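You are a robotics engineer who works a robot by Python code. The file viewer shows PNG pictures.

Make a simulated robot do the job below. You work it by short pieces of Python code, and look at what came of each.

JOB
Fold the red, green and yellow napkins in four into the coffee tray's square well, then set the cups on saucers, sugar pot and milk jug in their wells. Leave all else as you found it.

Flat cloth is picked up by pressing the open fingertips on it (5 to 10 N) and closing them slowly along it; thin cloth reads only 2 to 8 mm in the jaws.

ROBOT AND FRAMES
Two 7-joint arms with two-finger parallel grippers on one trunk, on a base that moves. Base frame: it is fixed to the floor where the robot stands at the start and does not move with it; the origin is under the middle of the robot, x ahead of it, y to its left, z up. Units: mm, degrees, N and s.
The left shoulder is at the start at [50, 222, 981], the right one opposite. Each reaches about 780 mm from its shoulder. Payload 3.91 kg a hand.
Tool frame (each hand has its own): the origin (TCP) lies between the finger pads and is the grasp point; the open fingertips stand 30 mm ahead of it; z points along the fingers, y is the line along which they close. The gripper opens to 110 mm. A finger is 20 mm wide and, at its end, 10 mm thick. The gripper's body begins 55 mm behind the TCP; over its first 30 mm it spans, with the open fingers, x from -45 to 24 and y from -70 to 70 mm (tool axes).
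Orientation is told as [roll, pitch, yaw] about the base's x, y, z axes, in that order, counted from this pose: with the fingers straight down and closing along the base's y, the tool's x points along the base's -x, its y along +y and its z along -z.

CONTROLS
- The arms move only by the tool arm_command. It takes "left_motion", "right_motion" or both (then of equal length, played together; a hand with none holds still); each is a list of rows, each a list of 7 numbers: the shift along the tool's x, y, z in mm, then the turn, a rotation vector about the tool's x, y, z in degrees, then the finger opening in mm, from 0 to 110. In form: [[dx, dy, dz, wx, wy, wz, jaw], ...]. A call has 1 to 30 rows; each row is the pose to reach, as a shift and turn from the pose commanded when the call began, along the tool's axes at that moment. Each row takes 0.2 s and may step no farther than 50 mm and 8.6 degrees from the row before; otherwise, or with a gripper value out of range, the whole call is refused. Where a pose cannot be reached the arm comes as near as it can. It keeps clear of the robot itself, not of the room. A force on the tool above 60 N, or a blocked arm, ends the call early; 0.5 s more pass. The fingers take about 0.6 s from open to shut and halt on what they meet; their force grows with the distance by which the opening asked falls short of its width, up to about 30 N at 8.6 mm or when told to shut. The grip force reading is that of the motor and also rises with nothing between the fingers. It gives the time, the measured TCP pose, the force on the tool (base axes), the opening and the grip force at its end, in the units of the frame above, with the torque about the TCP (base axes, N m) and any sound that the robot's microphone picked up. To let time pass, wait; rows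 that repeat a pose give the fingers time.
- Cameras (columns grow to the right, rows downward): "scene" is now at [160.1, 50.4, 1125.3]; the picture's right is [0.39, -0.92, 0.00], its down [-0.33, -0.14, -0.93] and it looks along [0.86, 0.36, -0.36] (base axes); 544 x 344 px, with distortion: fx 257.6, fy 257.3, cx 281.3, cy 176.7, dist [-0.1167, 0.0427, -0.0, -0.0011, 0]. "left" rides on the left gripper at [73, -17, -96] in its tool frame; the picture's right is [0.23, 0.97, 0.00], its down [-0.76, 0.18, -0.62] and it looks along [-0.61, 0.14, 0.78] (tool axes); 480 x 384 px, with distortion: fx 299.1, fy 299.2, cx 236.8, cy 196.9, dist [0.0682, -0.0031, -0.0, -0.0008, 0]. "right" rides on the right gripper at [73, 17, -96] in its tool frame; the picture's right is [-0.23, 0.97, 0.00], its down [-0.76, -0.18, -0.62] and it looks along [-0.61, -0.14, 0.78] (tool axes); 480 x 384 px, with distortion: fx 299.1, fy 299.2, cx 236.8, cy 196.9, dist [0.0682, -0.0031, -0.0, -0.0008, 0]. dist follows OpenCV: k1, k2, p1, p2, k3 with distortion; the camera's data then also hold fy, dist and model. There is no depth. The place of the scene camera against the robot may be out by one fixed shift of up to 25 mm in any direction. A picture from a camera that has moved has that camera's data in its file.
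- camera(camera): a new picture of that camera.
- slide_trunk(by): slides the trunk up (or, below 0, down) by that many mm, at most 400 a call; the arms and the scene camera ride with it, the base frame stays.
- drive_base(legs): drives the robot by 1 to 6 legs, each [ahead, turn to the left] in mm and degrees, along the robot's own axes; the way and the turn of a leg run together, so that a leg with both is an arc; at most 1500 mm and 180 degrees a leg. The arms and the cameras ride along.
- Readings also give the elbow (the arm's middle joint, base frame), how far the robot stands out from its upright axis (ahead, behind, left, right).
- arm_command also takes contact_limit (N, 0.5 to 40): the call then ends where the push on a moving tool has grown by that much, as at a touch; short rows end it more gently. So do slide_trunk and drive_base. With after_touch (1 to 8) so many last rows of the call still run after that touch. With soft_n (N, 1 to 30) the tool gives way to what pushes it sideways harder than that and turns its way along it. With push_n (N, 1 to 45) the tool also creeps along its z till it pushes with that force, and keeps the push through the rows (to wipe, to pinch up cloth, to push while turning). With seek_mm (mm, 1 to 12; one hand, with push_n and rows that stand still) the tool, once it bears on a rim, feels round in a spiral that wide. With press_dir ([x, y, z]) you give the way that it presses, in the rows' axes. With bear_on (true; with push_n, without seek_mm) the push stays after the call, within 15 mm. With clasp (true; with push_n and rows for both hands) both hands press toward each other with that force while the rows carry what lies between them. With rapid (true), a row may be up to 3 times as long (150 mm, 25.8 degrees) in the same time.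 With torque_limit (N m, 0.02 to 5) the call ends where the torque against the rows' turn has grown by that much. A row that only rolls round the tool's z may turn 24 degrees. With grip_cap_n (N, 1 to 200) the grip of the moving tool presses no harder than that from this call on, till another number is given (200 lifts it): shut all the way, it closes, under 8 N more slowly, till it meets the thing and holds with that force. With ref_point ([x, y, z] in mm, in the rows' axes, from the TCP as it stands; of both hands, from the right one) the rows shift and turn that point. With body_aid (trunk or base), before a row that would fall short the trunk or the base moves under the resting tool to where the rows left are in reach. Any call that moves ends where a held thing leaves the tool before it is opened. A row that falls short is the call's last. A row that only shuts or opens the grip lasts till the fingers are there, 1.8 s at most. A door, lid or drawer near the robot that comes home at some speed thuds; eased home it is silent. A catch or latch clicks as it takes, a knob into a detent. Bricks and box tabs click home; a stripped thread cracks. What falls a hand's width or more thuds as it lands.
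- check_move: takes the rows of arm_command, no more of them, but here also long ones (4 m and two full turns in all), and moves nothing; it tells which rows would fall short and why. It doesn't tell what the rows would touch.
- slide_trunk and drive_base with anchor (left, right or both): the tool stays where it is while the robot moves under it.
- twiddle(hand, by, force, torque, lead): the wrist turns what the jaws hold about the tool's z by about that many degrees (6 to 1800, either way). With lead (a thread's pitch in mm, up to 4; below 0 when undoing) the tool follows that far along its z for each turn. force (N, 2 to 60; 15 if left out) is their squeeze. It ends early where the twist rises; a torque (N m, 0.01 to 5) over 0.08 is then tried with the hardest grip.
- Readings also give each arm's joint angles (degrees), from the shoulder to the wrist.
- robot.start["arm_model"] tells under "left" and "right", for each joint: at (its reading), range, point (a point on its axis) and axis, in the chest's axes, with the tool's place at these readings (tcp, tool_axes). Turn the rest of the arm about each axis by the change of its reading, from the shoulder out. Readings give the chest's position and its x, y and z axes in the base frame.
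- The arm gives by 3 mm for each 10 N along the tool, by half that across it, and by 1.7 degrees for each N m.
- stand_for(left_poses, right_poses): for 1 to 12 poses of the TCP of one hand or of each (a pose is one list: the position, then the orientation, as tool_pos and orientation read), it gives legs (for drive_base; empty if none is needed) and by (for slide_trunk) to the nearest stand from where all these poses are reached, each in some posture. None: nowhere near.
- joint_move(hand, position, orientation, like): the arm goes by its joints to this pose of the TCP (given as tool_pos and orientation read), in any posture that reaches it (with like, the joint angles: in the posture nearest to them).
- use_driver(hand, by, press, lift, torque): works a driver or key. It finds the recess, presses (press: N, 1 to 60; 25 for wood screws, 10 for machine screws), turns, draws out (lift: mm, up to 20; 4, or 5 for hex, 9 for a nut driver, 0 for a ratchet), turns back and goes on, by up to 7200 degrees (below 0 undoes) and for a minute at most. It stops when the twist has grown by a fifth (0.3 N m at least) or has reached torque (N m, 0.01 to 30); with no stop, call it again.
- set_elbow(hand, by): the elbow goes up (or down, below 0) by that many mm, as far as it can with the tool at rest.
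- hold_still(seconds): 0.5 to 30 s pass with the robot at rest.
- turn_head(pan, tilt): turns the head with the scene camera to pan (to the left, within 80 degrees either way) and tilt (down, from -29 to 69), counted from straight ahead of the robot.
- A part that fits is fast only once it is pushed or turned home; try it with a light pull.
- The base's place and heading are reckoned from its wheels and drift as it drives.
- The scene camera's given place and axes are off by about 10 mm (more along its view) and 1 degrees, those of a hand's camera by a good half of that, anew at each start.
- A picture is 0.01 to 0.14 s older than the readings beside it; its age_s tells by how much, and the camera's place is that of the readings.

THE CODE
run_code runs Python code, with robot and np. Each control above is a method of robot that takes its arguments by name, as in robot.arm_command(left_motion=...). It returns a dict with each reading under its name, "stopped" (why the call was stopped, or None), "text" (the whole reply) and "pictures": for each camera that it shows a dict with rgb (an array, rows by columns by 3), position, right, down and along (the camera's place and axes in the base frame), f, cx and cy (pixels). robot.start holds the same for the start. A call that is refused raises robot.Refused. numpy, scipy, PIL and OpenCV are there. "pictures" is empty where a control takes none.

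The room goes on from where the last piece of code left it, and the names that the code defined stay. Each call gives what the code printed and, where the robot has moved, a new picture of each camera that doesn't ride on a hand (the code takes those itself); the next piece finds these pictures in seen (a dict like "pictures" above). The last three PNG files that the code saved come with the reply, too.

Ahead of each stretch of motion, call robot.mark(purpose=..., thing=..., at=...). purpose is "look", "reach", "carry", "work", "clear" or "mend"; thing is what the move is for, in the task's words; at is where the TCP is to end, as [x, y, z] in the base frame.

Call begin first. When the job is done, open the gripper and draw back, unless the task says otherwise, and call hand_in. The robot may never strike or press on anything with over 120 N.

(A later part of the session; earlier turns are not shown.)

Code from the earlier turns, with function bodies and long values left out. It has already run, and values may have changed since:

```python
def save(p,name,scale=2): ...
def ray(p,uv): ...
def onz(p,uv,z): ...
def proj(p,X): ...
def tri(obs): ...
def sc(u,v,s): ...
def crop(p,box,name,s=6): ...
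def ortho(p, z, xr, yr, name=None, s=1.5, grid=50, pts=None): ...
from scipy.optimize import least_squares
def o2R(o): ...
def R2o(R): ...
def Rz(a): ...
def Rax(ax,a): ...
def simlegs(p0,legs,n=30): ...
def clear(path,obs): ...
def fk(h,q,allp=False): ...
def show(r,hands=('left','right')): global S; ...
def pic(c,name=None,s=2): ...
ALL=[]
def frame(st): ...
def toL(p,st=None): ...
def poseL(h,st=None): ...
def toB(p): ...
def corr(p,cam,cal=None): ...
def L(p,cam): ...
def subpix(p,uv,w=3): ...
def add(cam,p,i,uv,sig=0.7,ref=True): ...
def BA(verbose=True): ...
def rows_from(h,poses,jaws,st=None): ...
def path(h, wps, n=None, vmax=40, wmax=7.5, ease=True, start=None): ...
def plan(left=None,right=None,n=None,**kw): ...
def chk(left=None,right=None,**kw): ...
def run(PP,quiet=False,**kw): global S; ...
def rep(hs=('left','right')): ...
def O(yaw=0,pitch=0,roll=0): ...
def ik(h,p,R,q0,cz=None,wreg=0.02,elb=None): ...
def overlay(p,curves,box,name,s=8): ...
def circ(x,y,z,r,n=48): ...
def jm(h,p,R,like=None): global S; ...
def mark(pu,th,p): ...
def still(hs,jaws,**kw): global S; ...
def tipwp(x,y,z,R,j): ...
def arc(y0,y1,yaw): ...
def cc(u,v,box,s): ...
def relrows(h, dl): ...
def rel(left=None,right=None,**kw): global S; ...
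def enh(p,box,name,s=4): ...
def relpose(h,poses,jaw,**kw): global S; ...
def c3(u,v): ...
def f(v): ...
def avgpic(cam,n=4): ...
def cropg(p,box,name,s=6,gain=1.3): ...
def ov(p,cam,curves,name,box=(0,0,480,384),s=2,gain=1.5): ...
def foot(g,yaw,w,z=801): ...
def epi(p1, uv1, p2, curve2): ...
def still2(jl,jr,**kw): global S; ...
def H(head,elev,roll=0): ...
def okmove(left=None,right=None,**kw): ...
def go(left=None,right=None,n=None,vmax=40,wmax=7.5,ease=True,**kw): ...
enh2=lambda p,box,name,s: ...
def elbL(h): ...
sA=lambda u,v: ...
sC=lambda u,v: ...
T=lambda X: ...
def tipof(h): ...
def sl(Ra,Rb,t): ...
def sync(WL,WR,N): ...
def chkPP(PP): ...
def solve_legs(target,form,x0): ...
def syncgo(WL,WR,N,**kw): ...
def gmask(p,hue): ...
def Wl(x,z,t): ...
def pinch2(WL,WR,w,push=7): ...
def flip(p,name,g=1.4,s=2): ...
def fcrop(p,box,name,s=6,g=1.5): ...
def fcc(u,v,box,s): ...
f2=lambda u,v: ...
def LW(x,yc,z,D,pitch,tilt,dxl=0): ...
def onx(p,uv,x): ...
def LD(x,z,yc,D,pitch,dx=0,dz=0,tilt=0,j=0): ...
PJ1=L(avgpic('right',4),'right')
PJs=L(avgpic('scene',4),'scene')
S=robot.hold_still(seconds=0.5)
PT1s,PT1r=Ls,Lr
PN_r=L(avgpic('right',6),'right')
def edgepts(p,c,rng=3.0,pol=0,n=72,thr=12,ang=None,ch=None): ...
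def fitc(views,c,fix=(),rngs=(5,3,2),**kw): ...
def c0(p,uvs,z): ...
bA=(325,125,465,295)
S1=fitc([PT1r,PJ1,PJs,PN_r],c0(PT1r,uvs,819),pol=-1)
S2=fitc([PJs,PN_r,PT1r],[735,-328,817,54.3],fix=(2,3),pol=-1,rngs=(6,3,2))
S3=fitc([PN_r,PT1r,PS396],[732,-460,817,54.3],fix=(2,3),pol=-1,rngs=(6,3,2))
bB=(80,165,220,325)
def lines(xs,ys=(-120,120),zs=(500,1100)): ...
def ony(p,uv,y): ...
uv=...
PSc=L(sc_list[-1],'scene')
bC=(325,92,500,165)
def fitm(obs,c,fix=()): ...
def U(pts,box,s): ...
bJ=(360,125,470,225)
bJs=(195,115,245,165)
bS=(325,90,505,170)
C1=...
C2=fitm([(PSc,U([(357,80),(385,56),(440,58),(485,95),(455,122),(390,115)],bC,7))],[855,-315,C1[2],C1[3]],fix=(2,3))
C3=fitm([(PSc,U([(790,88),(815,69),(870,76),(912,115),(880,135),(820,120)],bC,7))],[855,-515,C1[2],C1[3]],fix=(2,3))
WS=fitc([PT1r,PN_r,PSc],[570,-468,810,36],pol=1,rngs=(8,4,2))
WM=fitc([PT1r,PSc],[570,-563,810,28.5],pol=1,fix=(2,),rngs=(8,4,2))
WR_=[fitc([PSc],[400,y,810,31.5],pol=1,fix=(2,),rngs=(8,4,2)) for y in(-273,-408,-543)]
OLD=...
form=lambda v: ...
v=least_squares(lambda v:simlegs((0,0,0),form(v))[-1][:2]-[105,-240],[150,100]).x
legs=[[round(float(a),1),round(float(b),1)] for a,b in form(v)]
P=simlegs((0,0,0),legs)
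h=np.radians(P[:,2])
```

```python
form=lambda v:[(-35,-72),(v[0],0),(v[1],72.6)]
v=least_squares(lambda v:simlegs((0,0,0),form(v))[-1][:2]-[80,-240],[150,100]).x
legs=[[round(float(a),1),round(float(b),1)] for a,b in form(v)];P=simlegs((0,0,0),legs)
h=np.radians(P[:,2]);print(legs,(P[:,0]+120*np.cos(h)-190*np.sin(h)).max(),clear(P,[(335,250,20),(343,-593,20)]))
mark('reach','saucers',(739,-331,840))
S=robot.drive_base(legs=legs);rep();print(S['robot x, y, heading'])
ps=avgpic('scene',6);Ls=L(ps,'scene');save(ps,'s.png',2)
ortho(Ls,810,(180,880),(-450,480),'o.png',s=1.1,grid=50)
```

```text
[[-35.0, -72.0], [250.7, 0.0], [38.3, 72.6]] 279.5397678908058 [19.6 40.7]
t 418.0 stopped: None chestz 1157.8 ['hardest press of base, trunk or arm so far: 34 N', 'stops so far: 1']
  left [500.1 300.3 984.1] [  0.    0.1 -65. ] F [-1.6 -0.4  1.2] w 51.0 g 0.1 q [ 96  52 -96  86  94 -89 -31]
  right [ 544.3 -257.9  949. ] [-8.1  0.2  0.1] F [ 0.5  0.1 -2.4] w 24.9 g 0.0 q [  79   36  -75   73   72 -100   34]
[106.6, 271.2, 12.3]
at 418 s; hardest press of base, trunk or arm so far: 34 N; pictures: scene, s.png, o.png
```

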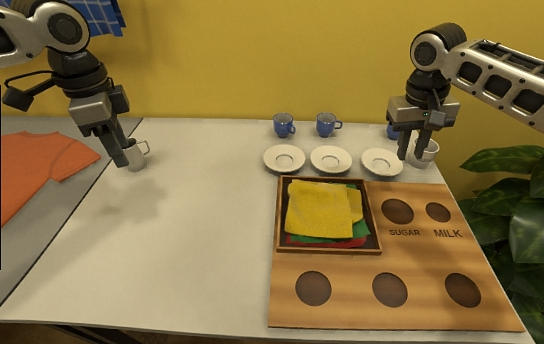

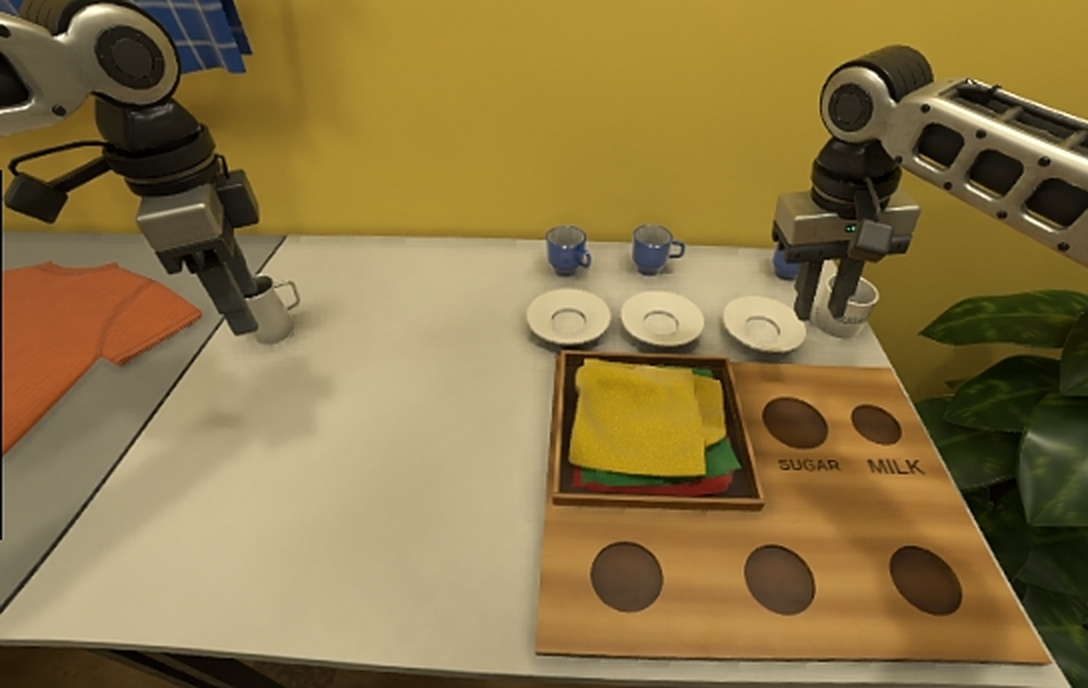

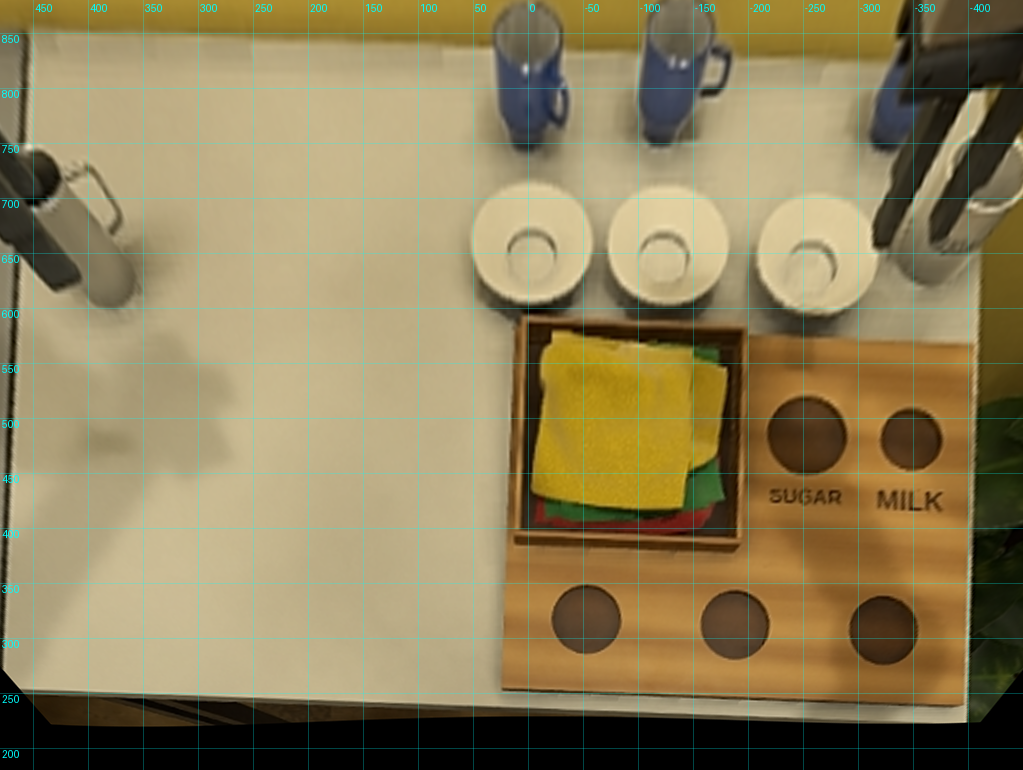

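```python
def reg(Ls,guess):
    cur={k:fitc([Ls],[g[0],g[1],810,OLD[k][3]],pol=1,fix=(2,),rngs=(8,4,2)) for k,g in guess.items()}
    A=np.array([OLD[k][:2] for k in cur]);B=np.array([cur[k][:2] for k in cur])
    f=lambda v:((A@Rz(v[2])[:2,:2].T+v[:2])-B).ravel()
    s=least_squares(f,[0,0,0]);print(s.x.round(2),s.fun.round(1));return s.x
T=reg(Ls,dict(W1=(317,-53),W2=(312,-188),W3=(307,-323),WS=(484,-253),WM=(481,-348)))
def moved(T,adv=0,dh=0):
    return {k:np.r_[Rz(-dh)[:2,:2]@(Rz(T[2])[:2,:2]@v[:2]+T[:2]-[adv,0]),v[2:]] for k,v in OLD.items()}
N_=moved(T,75,-2.2)
for k,v in N_.items(): print(k,v.round(1))
q0=[85,40,-80,90,90,-90,0]
def tq(h,p,R,cz=None,q=None):
    s=1
    q_,e,elb=ik(h,np.array(p,float),R,q if q is not None else q0,cz=cz);return f"{q_.round().astype(int).tolist()} e={e:.1f} elb={elb.round().astype(int).tolist()}"
for cz in(1120,1158,1190):
  print(cz)
  for k in('W1','W2','W3'):
    for z in(842,875): print(' ',k,z,tq('right',[*N_[k][:2],z],O(45),cz))
  for k in('S1','S2','S3'): print(' ',k,tq('right',[*N_[k][:2],838],O(45),cz))
```

```text
[317.4 -52.7 810.   31.5] [72] med 0.06
[ 312.3 -187.9  810.    31.4] [72] med 0.05
[ 307.3 -322.8  810.    31.3] [72] med 0.06
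[ 484.5 -253.4  810.    36.1] [72] med 0.08
[ 480.8 -348.1  810.    28.2] [72] med 0.05
[-72.1 240.4  -2.7] [-0.8 -0.1 -0.7  0.5 -0.2  1.1  1.  -1.4  0.7 -0.1]
S1 [577.9  19.  816.5  54.3]
S2 [ 579.8 -103.3  817.    54.3]
S3 [ 576.6 -237.3  817.    54.3]
C1 [705.   29.1 855.   29. ]
C2 [713.  -97.3 853.6  29.8]
C3 [ 715.3 -309.   853.6   29.8]
SG [ 603.7 -351.6  858.    34.3]
J [547.3 412.5 872.   26. ]
WS [ 420.  -238.9  808.5   36.2]
WM [ 419.6 -332.4  810.    28.1]
W1 [243.5 -43.5 810.   31.3]
W2 [ 243.6 -178.2  810.    31.2]
W3 [ 244.3 -312.6  810.    31. ]
1120
  W1 842 [75, 23, -98, 131, 71, -89, 64] e=0.0 elb=[321, -321, -74]
  W1 875 [82, 23, -96, 133, 78, -88, 66] e=0.0 elb=[329, -319, -42]
  W2 842 [70, 58, -94, 144, 67, -87, 42] e=1.5 elb=[214, -463, -62]
  W2 875 [76, 57, -91, 144, 77, -89, 42] e=9.1 elb=[222, -462, -45]
  W3 842 [69, 91, -93, 141, 71, -75, 8] e=0.1 elb=[61, -520, -6]
  W3 875 [74, 94, -90, 144, 78, -80, 6] e=0.1 elb=[52, -520, 0]
  S1 [80, -18, -88, 14, 83, -82, -14] e=0.9 elb=[323, -113, -48]
  S2 [80, 11, -89, 48, 83, -82, -8] e=0.0 elb=[341, -261, -52]
  S3 [79, 29, -88, 57, 84, -82, -18] e=0.0 elb=[315, -351, -50]
1158
  W1 842 [68, 24, -100, 128, 63, -88, 62] e=0.0 elb=[308, -324, -109]
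  W1 875 [74, 23, -99, 131, 69, -89, 64] e=0.0 elb=[320, -321, -79]
  W2 842 [62, 57, -96, 141, 58, -84, 41] e=0.1 elb=[207, -461, -84]
  W2 875 [69, 58, -95, 144, 65, -86, 42] e=0.1 elb=[213, -464, -64]
  W3 842 [64, 88, -97, 138, 64, -69, 10] e=0.1 elb=[76, -519, -15]
  W3 875 [68, 91, -94, 141, 70, -74, 8] e=0.1 elb=[63, -520, -7]
  S1 [76, -19, -88, 9, 81, -77, -16] e=5.3 elb=[316, -105, -66]
  S2 [76, 9, -89, 44, 81, -79, -10] e=0.0 elb=[338, -250, -72]
  S3 [75, 27, -88, 53, 82, -78, -19] e=0.0 elb=[314, -342, -69]
1190
  W1 842 [62, 24, -100, 125, 56, -88, 58] e=0.0 elb=[294, -327, -136]
  W1 875 [68, 24, -100, 128, 63, -89, 62] e=0.0 elb=[309, -324, -108]
  W2 842 [57, 56, -96, 137, 52, -81, 40] e=0.0 elb=[201, -458, -102]
  W2 875 [63, 57, -96, 141, 58, -84, 41] e=0.1 elb=[207, -462, -84]
  W3 842 [59, 85, -98, 134, 59, -65, 11] e=0.0 elb=[88, -517, -26]
  W3 875 [64, 88, -97, 138, 64, -69, 10] e=0.1 elb=[75, -519, -15]
  S1 [73, -19, -89, 9, 80, -72, -16] e=10.7 elb=[312, -105, -82]
  S2 [73, 7, -89, 38, 80, -76, -12] e=0.0 elb=[335, -237, -88]
  S3 [72, 25, -88, 48, 82, -75, -21] e=0.0 elb=[315, -331, -85]
at 418 s; hardest press of base, trunk or arm so far: 34 N; pictures: none, as the robot has not moved
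```

```python
S=robot.drive_base(legs=[[72,-2.2]]);rep([]);print(S['robot x, y, heading'])
ps=avgpic('scene',8);Ls=L(ps,'scene');save(ps,'s.png',2);PS0=Ls
N_=moved(T,72,-2.2)
T=reg(Ls,{k:N_[k][:2] for k in('WS','WM')})
N_=moved(T)
pr=avgpic('right',5);Lr=L(pr,'right');save(pr,'r.png',2);PR0=Lr
for k in('S1','S2','S3'): print(k,N_[k].round(1));fitc([Ls],N_[k],fix=(2,),pol=-1)
for k in('W1','W2','W3'): print(k,N_[k].round(1));fitc([Ls],N_[k],fix=(2,),pol=1)
```

```text
t 419.5 stopped: None chestz 1157.8 ['hardest press of base, trunk or arm so far: 34 N', 'stops so far: 1']
[182.7, 283.0, 10.3]
[ 423.2 -237.   810.    36.1] [72] med 0.1
[ 423.  -331.9  810.    28.2] [72] med 0.05
[-153.7  234.9   -0.4] [-0.  -0.7  0.   0.7]
S1 [580.7  20.4 816.5  54.3]
[582.3  19.4 816.5  54.2] [72] med 0.08
S2 [ 582.9 -101.9  817.    54.3]
[ 583.7 -102.1  817.    54.3] [65] med 0.06
S3 [ 579.8 -235.9  817.    54.3]
[ 580.7 -236.8  817.    54.2] [63] med 0.1
W1 [246.4 -42.6 810.   31.3]
[248.6 -42.5 810.   31.6] [48] med 0.05
W2 [ 246.8 -177.3  810.    31.2]
[ 248.5 -177.8  810.    31.5] [50] med 0.05
W3 [ 247.6 -311.6  810.    31. ]
[ 248.3 -312.9  810.    31.4] [53] med 0.06
at 420 s; hardest press of base, trunk or arm so far: 34 N; pictures: scene, s.png, r.png
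```

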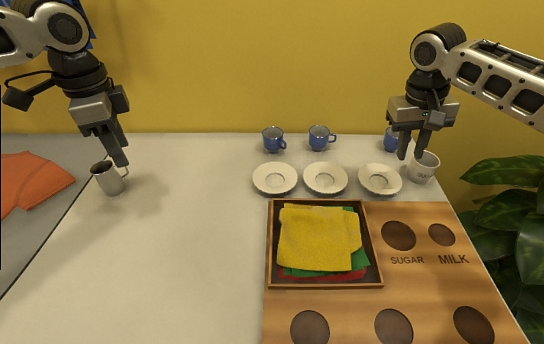

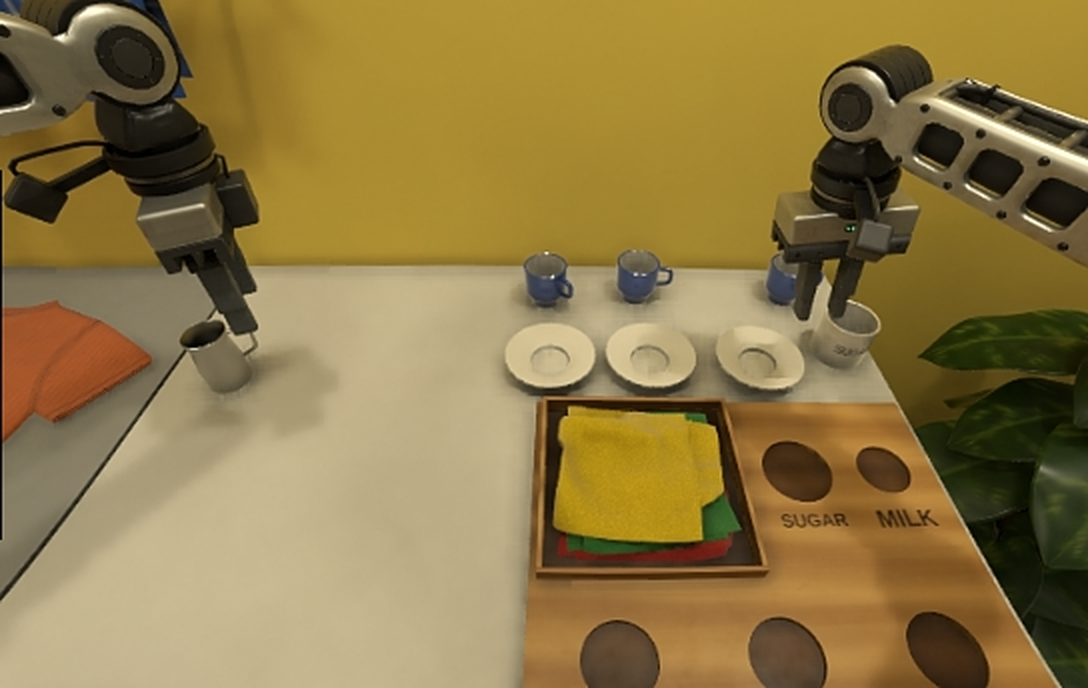

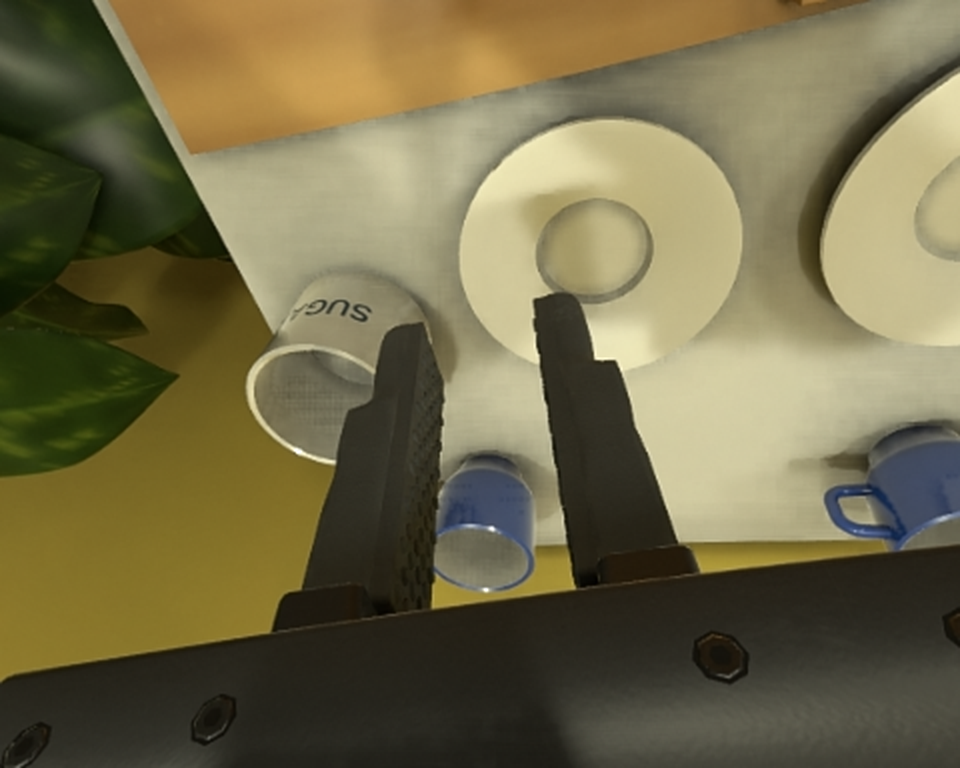

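```python
print(fitc([PR0],N_['S3'],fix=(2,),pol=-1,ang=(40,340)))
R=O(90)
mark('reach','saucer',(581,-237,838))
go(right=[tipwp(568,-262,890,O(55,0,-3),95),tipwp(581,-262,832,R,110)],vmax=30)
pr=avgpic('right',6);Lr=L(pr,'right');save(pr,'r.png',2)
c=fitc([Lr],[581,-237,817,54.3],fix=(2,),pol=-1);print(tipof('right'))
c2=fitc([Lr,PR0,PS0],c,pol=-1)
```

```text
[ 582.  -238.2  817.    54.3] [67] med 0.09
[ 582.  -238.2  817.    54.3]
t 422.7 stopped: None chestz 1157.5 ["right joints allow a turn about the tool's z of: [240.0, -100.0]", 'hardest press of base, trunk or arm so far: 34 N', 'stops so far: 1']
  right [ 580.5 -261.8  861.9] [ 0.  -0.1 90.1] F [ 1.9  0.8 -0.6] w 108.9 g 0.1 q [ 74  30 -78  53  77 -84 -68]
[ 580.7 -236.   817.    54.5] [64] med 0.22
[ 580.5 -261.8  831.9]
[ 580.4 -238.   819.3   53.6] [67, 61, 62] med 0.36
at 423 s; hardest press of base, trunk or arm so far: 34 N; pictures: scene, r.png
```

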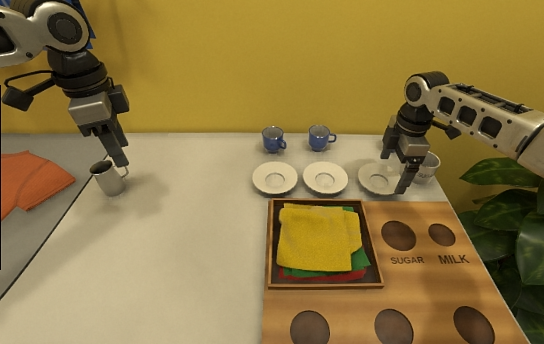

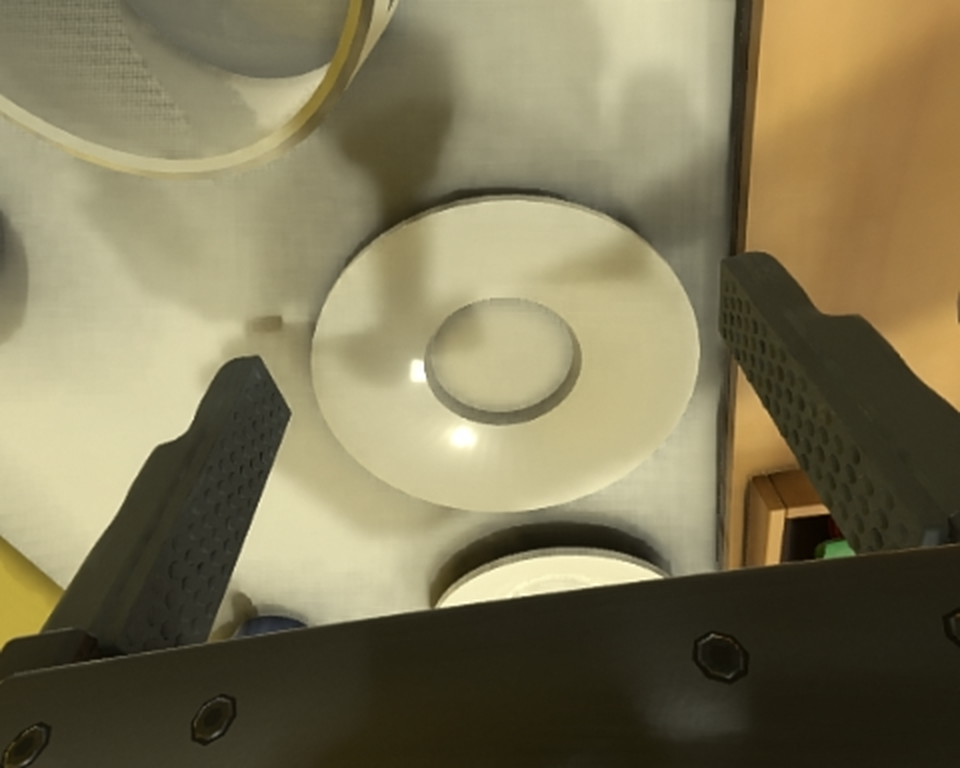

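```python
P3=Lr
cropg(pr,(100,160,180,240),'a.png',10,1.6);cropg(pr,(320,110,400,190),'b.png',10,1.6);cropg(pr,(200,80,320,130),'c.png',8,1.2)
X=onz(Lr,[sc(258,356,2),sc(291,413,2),sc(722,259,2),sc(720,332,2)],831.9);print(X.round(1))
print(S['right_grip_width'],robot.start['right_grip_width'])
```

```text
[[ 635.5 -270.5  831.9]
 [ 635.3 -251.8  831.9]
 [ 526.2 -271.   831.9]
 [ 526.1 -251.7  831.9]]
108.9 110.0
at 423 s; hardest press of base, trunk or arm so far: 34 N; pictures: a.png, b.png, c.png
```

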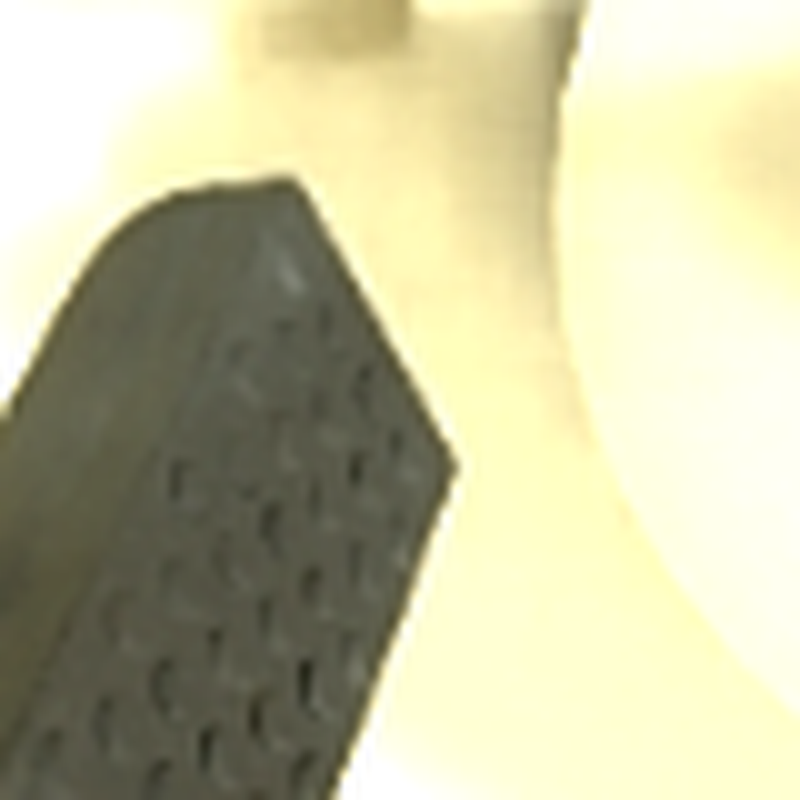

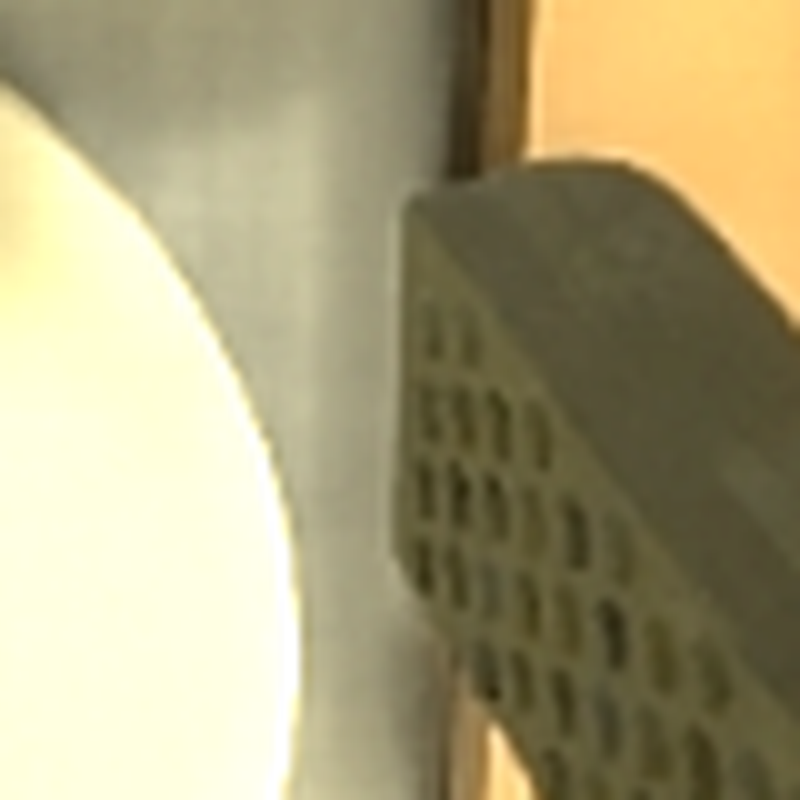

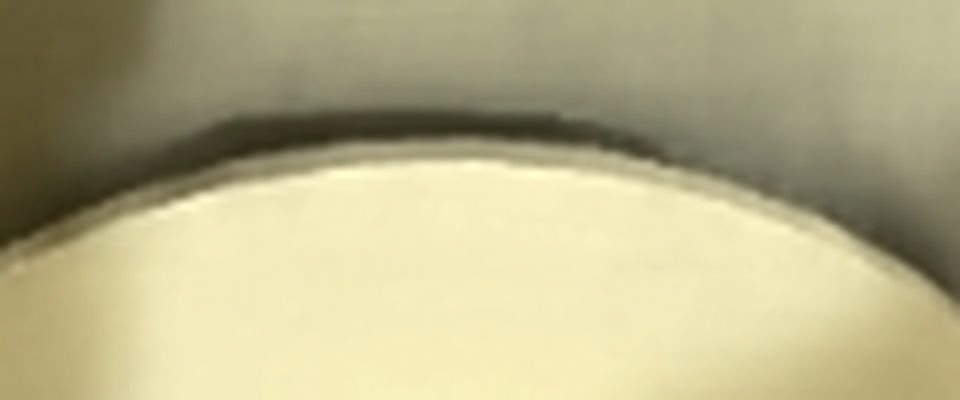

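```python
go(right=[tipwp(580.6,-261,809,R,110)],n=3)
pr=avgpic('right',6);Lr=L(pr,'right');save(pr,'r.png',2);P3b=Lr
for z in(815,817,819,821):
    fitc([P3],[580.7,-236,z,54.5],fix=(2,),pol=-1);fitc([P3b],[580.7,-236,z,54.5],fix=(2,),pol=-1)
print(tipof('right'))
```

```text
t 423.6 stopped: None chestz 1157.5 ["right joints allow a turn about the tool's z of: [240.0, -100.0]", 'hardest press of base, trunk or arm so far: 34 N', 'stops so far: 1']
  right [ 580.2 -260.7  838.8] [ 0.  -0.1 90. ] F [ 0.7  2.1 -0.8] w 108.9 g 0.1 q [ 72  28 -78  50  76 -82 -69]
[ 580.9 -234.4  815.    55.3] [64] med 0.22
[ 580.9 -233.9  815.    55.5] [60] med 0.2
[ 580.7 -236.   817.    54.5] [64] med 0.22
[ 580.6 -235.8  817.    54.5] [60] med 0.2
[ 580.4 -237.5  819.    53.7] [64] med 0.22
[ 580.4 -237.6  819.    53.6] [61] med 0.19
[ 580.2 -239.1  821.    52.9] [64] med 0.22
[ 580.1 -239.5  821.    52.6] [60] med 0.18
[ 580.2 -260.7  808.8]
at 424 s; hardest press of base, trunk or arm so far: 34 N; pictures: scene, r.png
```

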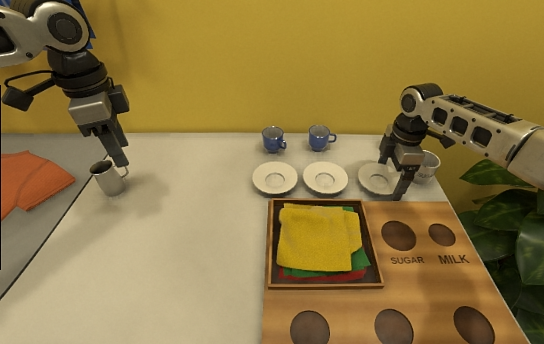

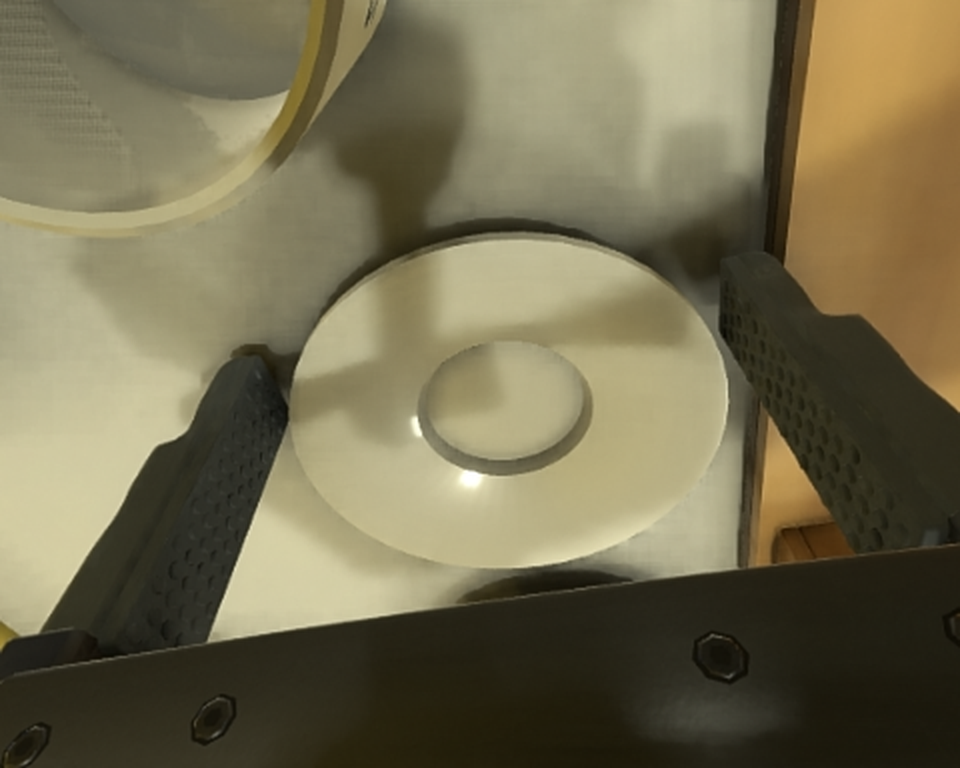

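```python
go(right=[tipwp(580.6,-237.5,809,R,110)],n=5)
pr=avgpic('right',4);Lr=L(pr,'right');save(pr,'r.png',2)
c=fitc([Lr],[580.6,-236,818,54.0],fix=(2,),pol=-1,rngs=(10,4,2));print(tipof('right'))
```

```text
t 425.7 stopped: None chestz 1157.5 ["right joints allow a turn about the tool's z of: [240.0, -100.0]", 'hardest press of base, trunk or arm so far: 34 N', 'stops so far: 1']
  right [ 580.5 -239.   839. ] [ 0.   0.4 90. ] F [ 2.   0.9 -1.8] w 108.9 g 0.5 q [ 72  26 -79  51  75 -82 -66]
[ 581.5 -236.2  818.    54.1] [62] med 0.18
[ 580.5 -239.2  809. ]
at 426 s; hardest press of base, trunk or arm so far: 34 N; pictures: scene, r.png
```

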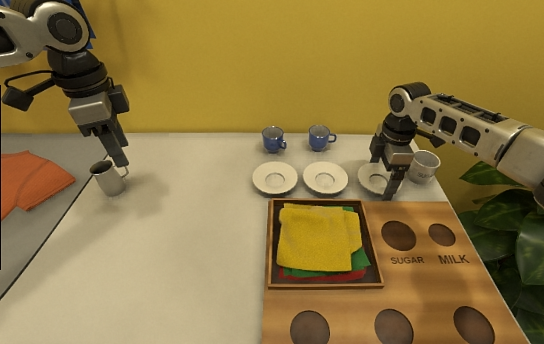

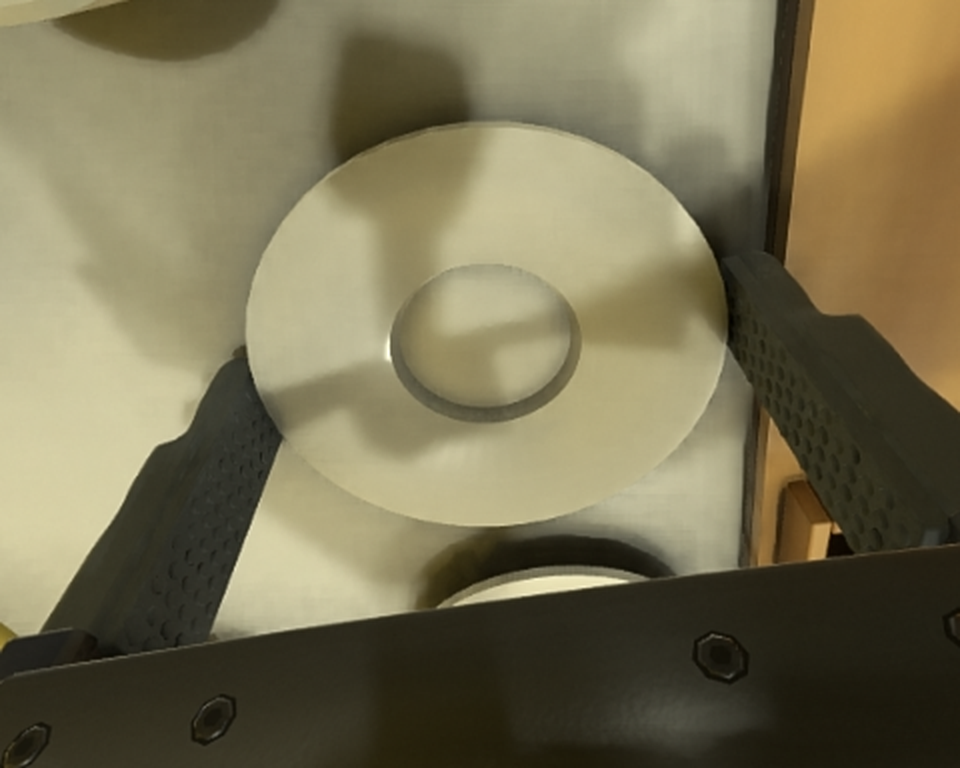

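```python
def intool(c,h='right'):
    p,R=poseL(h);return (R.T@(np.array(c[:3])-p)).round(1)
still(['right'],[99,99]);
pr=avgpic('right',3);Lr=L(pr,'right');c=fitc([Lr],c,fix=(2,),pol=-1);print('in tool',intool(c))
mark('carry','saucer',(248,-313,843))
go(right=[tipwp(579,-240,835,R,99)],n=4)
pr=avgpic('right',3);Lr=L(pr,'right');save(pr,'r.png',2);p_,R_=poseL('right')
c=fitc([Lr],[*(tipof('right')+[0.5,3,9]),54.05],fix=(3,),pol=-1);print('in tool',intool(c))
```

```text
t 426.5 stopped: None chestz 1157.5 ["right joints allow a turn about the tool's z of: [240.0, -100.0]", 'hardest press of base, trunk or arm so far: 34 N', 'stops so far: 1']
  right [ 580.5 -239.   839. ] [ 0.   0.4 90. ] F [ 1.6  0.8 -1.5] w 107.2 g 25.2 q [ 72  26 -79  51  75 -82 -66]
[ 581.  -236.3  818.    54.1] [64] med 0.22
in tool [-2.8 -0.5 21. ]
t 427.7 stopped: None chestz 1157.5 ["right joints allow a turn about the tool's z of: [240.0, -100.0]", 'hardest press of base, trunk or arm so far: 34 N', 'stops so far: 1']
  right [ 579.4 -239.7  864.7] [ 0.  0. 90.] F [ 2.2  0.5 -3.4] w 107.2 g 25.6 q [ 74  28 -78  54  76 -85 -65]
[ 580.  -236.7  843.9   54. ] [46] med 0.34
in tool [-3.  -0.6 20.8]
at 428 s; hardest press of base, trunk or arm so far: 34 N; pictures: scene, r.png
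```

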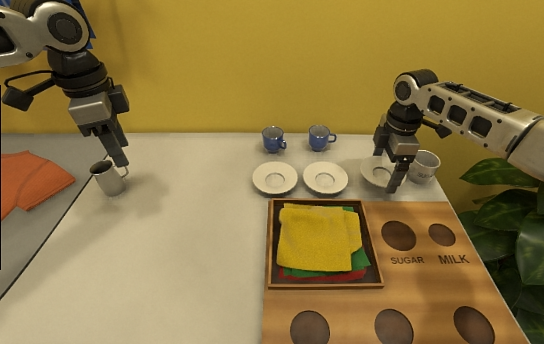

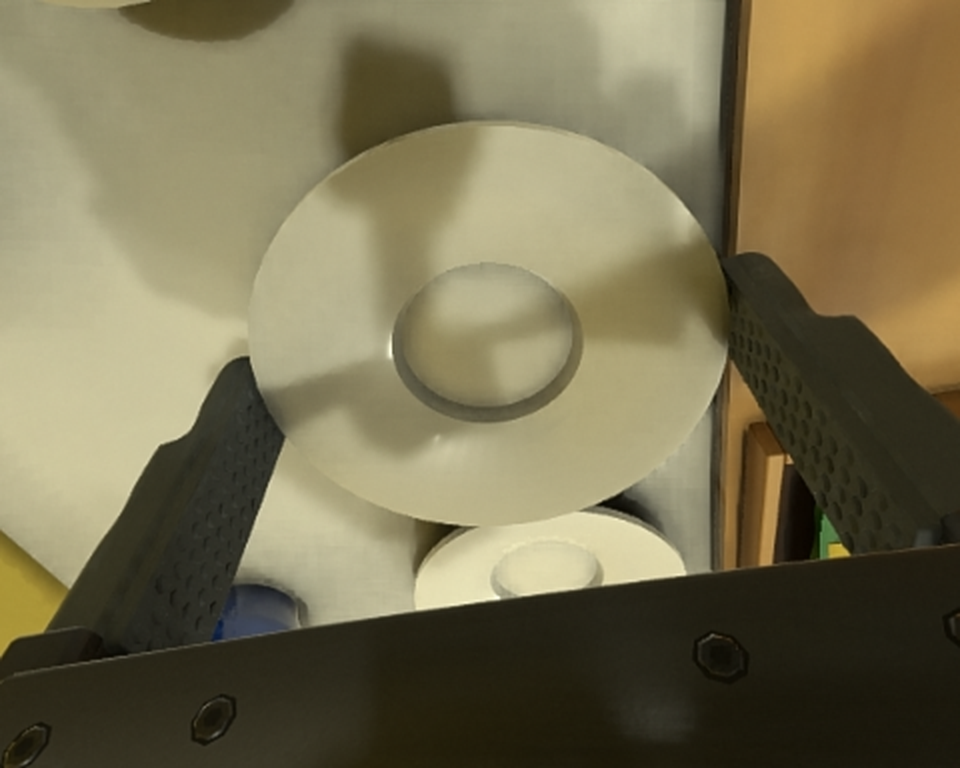

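```python
IT=np.array([-3.0,-0.2,21.])
def objwp(c,R,j,it): return (np.array(c,float)-R@it,R,j)
go(right=[objwp([500,-262,868],O(88),99,IT),objwp([375,-322,868],O(80),99,IT)],vmax=30)
pr=avgpic('right',5);Lr=L(pr,'right');save(pr,'r.png',2)
w=fitc([Lr],[248.3,-312.9,810,31.3],fix=(2,),pol=1,rngs=(6,3,2),ch=(1,0,0))
w2=fitc([Lr],[248.5,-177.8,810,31.3],fix=(2,),pol=1,rngs=(6,3,2),ch=(1,0,0))
overlay(Lr,[circ(*w),circ(*w2)],(240,0,480,300),'a.png',3)
```

```text
t 430.0 stopped: None chestz 1158.7 ["right joints allow a turn about the tool's z of: [210.0, -130.0]", 'hardest press of base, trunk or arm so far: 34 N', 'stops so far: 1']
  right [ 374.6 -325.   889.4] [ 0.  -0.1 80.4] F [ 1.1  2.3 -2.7] w 107.2 g 25.2 q [ 65  73 -77 115  79 -83 -39]
[ 248.3 -311.7  810.    31.5] [32] med 0.04
[ 246.  -165.4  810.    42. ] [3] med 0.0
at 430 s; hardest press of base, trunk or arm so far: 34 N; pictures: scene, r.png, a.png
```

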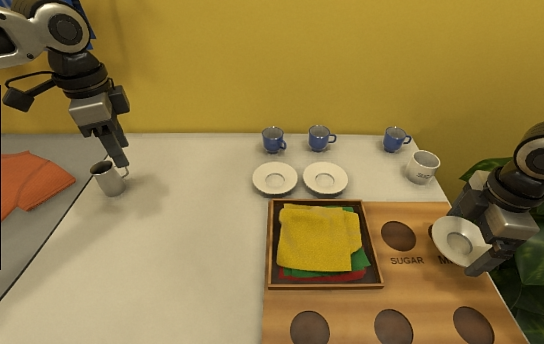

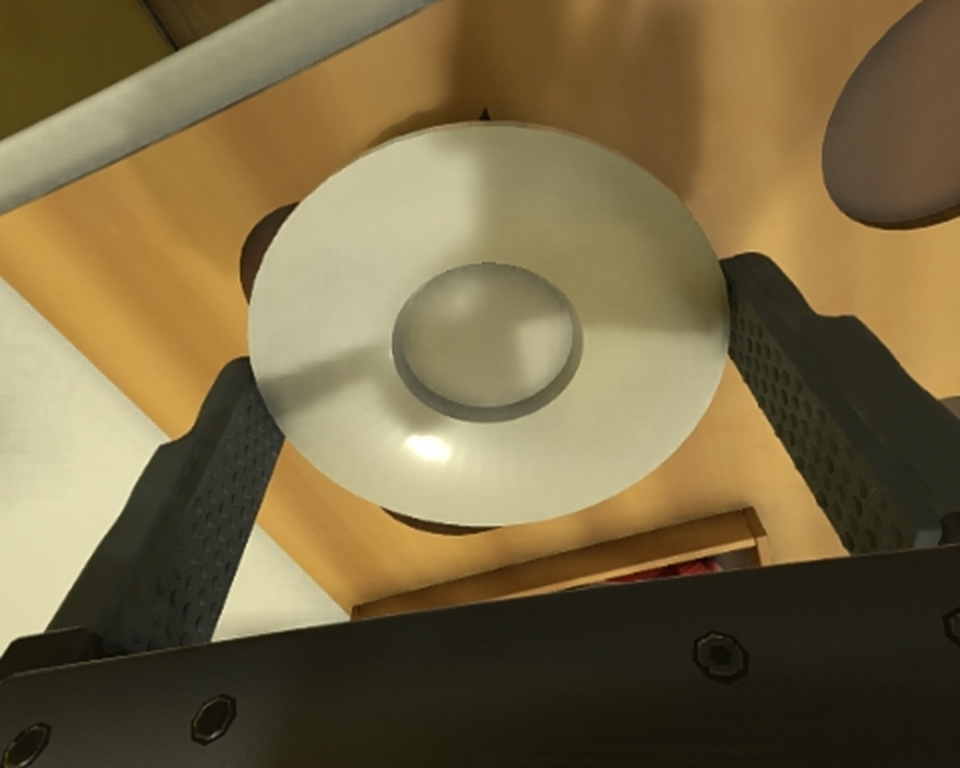

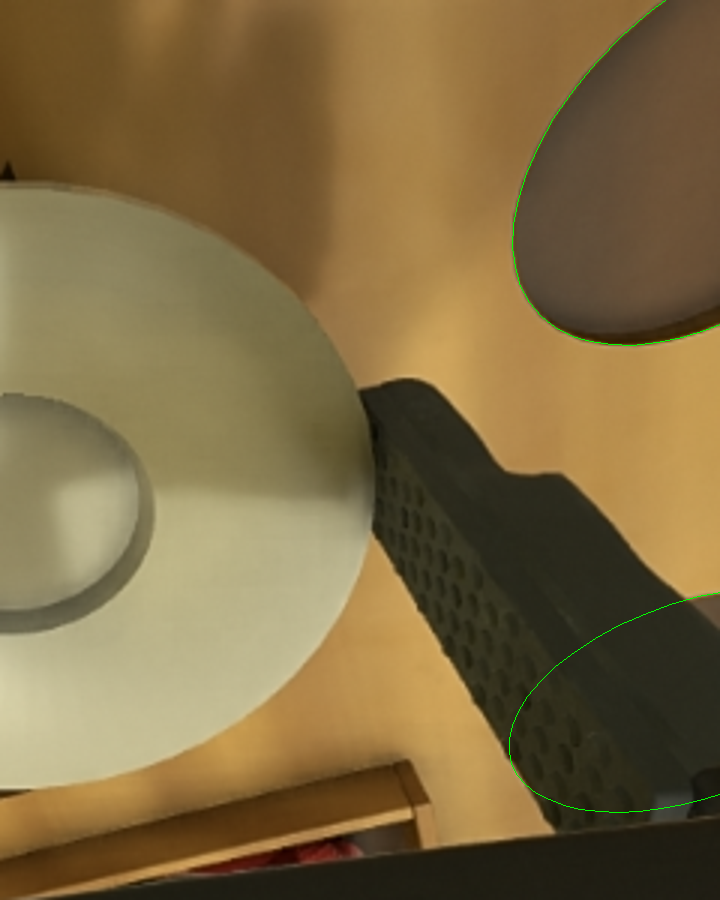

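```python
PS1=L(avgpic('scene',10),'scene')
RW=O(70);W3=np.array([248.3,-312.2])
go(right=[objwp([275,-314,850],O(72),99,IT),objwp([*W3,833],RW,99,IT)],vmax=25)
def objpos(it,h='right'):
    p,R=poseL(h);return p+R@it
print(objpos(IT))
def seat(h,target,it,j,step=1.5,lim=6):
    global S
    p,R=poseL(h);d=np.array(target,float)-objpos(it,h);n=int(np.ceil(abs(d[2])/step))
    P=[(p+np.r_[d[:2]*min(1,(i+1)/2),d[2]*(i+1)/n],R) for i in range(n)]
    S=robot.arm_command(**{h+'_motion':rows_from(h,P,[j]*n)},contact_limit=lim);rep([h]);print('obj',objpos(it,h))
seat('right',[*W3,820.5],IT,99)
pr=avgpic('right',3);Lr=L(pr,'right');save(pr,'r.png',2)
c=fitc([Lr],[*objpos(IT),54.05],fix=(3,),pol=-1);print('in tool',intool(c))
```

```text
t 431.9 stopped: None chestz 1158.7 ["right joints allow a turn about the tool's z of: [180.0, -150.0]", 'hardest press of base, trunk or arm so far: 34 N', 'stops so far: 1']
  right [ 246.7 -314.8  853.9] [ 0.3 -0.3 69.8] F [ 1.9  1.  -2.2] w 107.2 g 24.7 q [ 53  89 -83 138  67 -70 -17]
[ 247.8 -311.9  832.9]
t 434.3 stopped: stopped in row 9 (right hand): the force on the tool changed by as much as was asked; the commanded pose now lies on the row's line, as far along as the tool got chestz 1158.7 ["right joints allow a turn about the tool's z of: [180.0, -150.0]", 'hardest press of base, trunk or arm so far: 34 N', 'stops so far: 1', "stopped in row 9 (right hand): the force on the tool changed by as much as was asked; the commanded pose now lies on the row's line, as far along as the tool got"]
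  right [ 247.6 -315.   845.1] [ 0.1  0.2 69.8] F [-1.8  0.2  0.4] w 107.2 g 25.2 q [ 52  88 -84 137  65 -70 -16]
obj [ 248.7 -312.3  824.1]
[ 248.7 -312.5  824.    54. ] [71] med 0.21
in tool [-2.8 -0.3 21.1]
at 434 s; hardest press of base, trunk or arm so far: 34 N; pictures: scene, r.png
```

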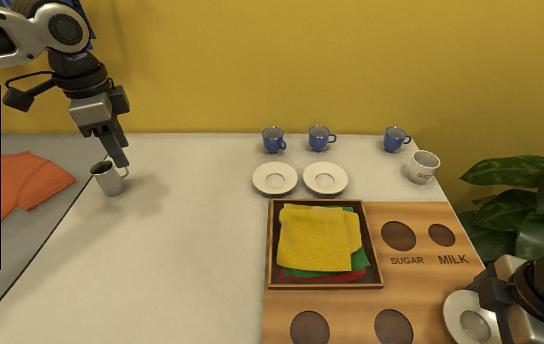

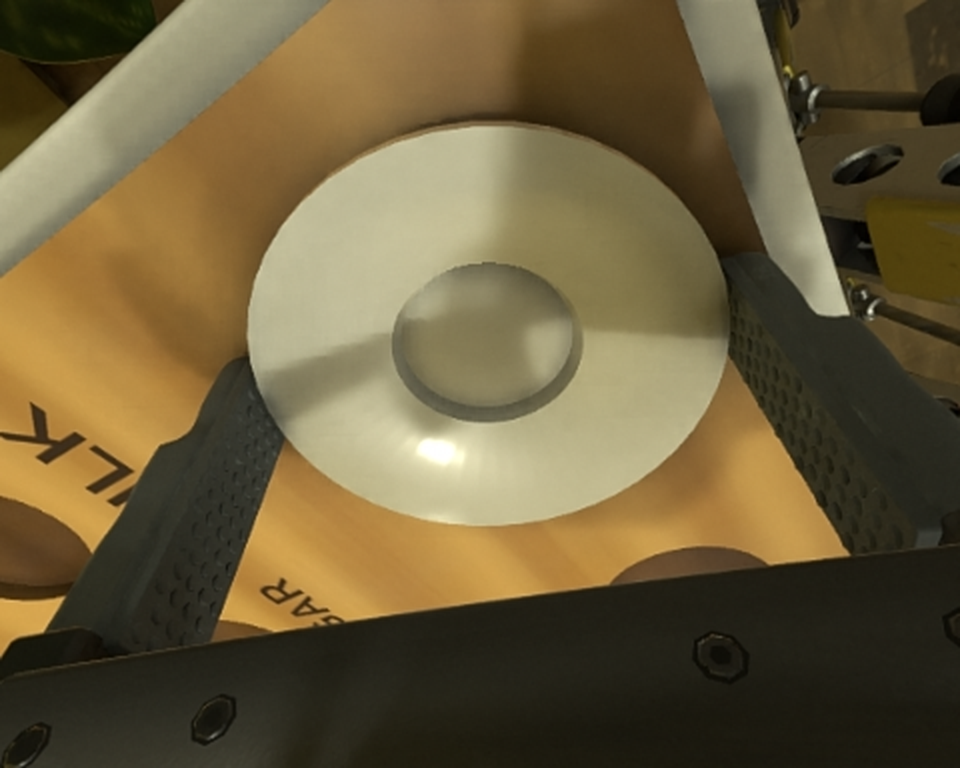

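```python
P430=L([p for c,p in ALL if c=='right' and abs(p['state']['clock']-430.0)<.2][-1],'right')
P406=[L(p,'right') for c,p in ALL if c=='right' and 396<p['state']['clock']<411]
fitc([PT1r,PN_r],OLD['WS'],pol=1,ch=(1,0,0));fitc([PT1r,PN_r,P406[-8]],OLD['WS'],pol=1,ch=(1,0,0))
overlay(P430,[circ(248.3,-311.7,z,31.5) for z in(810,806,803)],(405,70,480,125),'a.png',12)
cropg(P430,(405,70,480,125),'b.png',12,1.6)
cropg(PN_r,(10,115,105,200),'c.png',10,1.5)
```

```text
[ 580.1 -468.2  809.1   36.1] [72, 72] med 0.08
[ 580.1 -468.2  809.1   36.1] [72, 72, 72] med 0.08
at 434 s; hardest press of base, trunk or arm so far: 34 N; pictures: a.png, b.png, c.png
```

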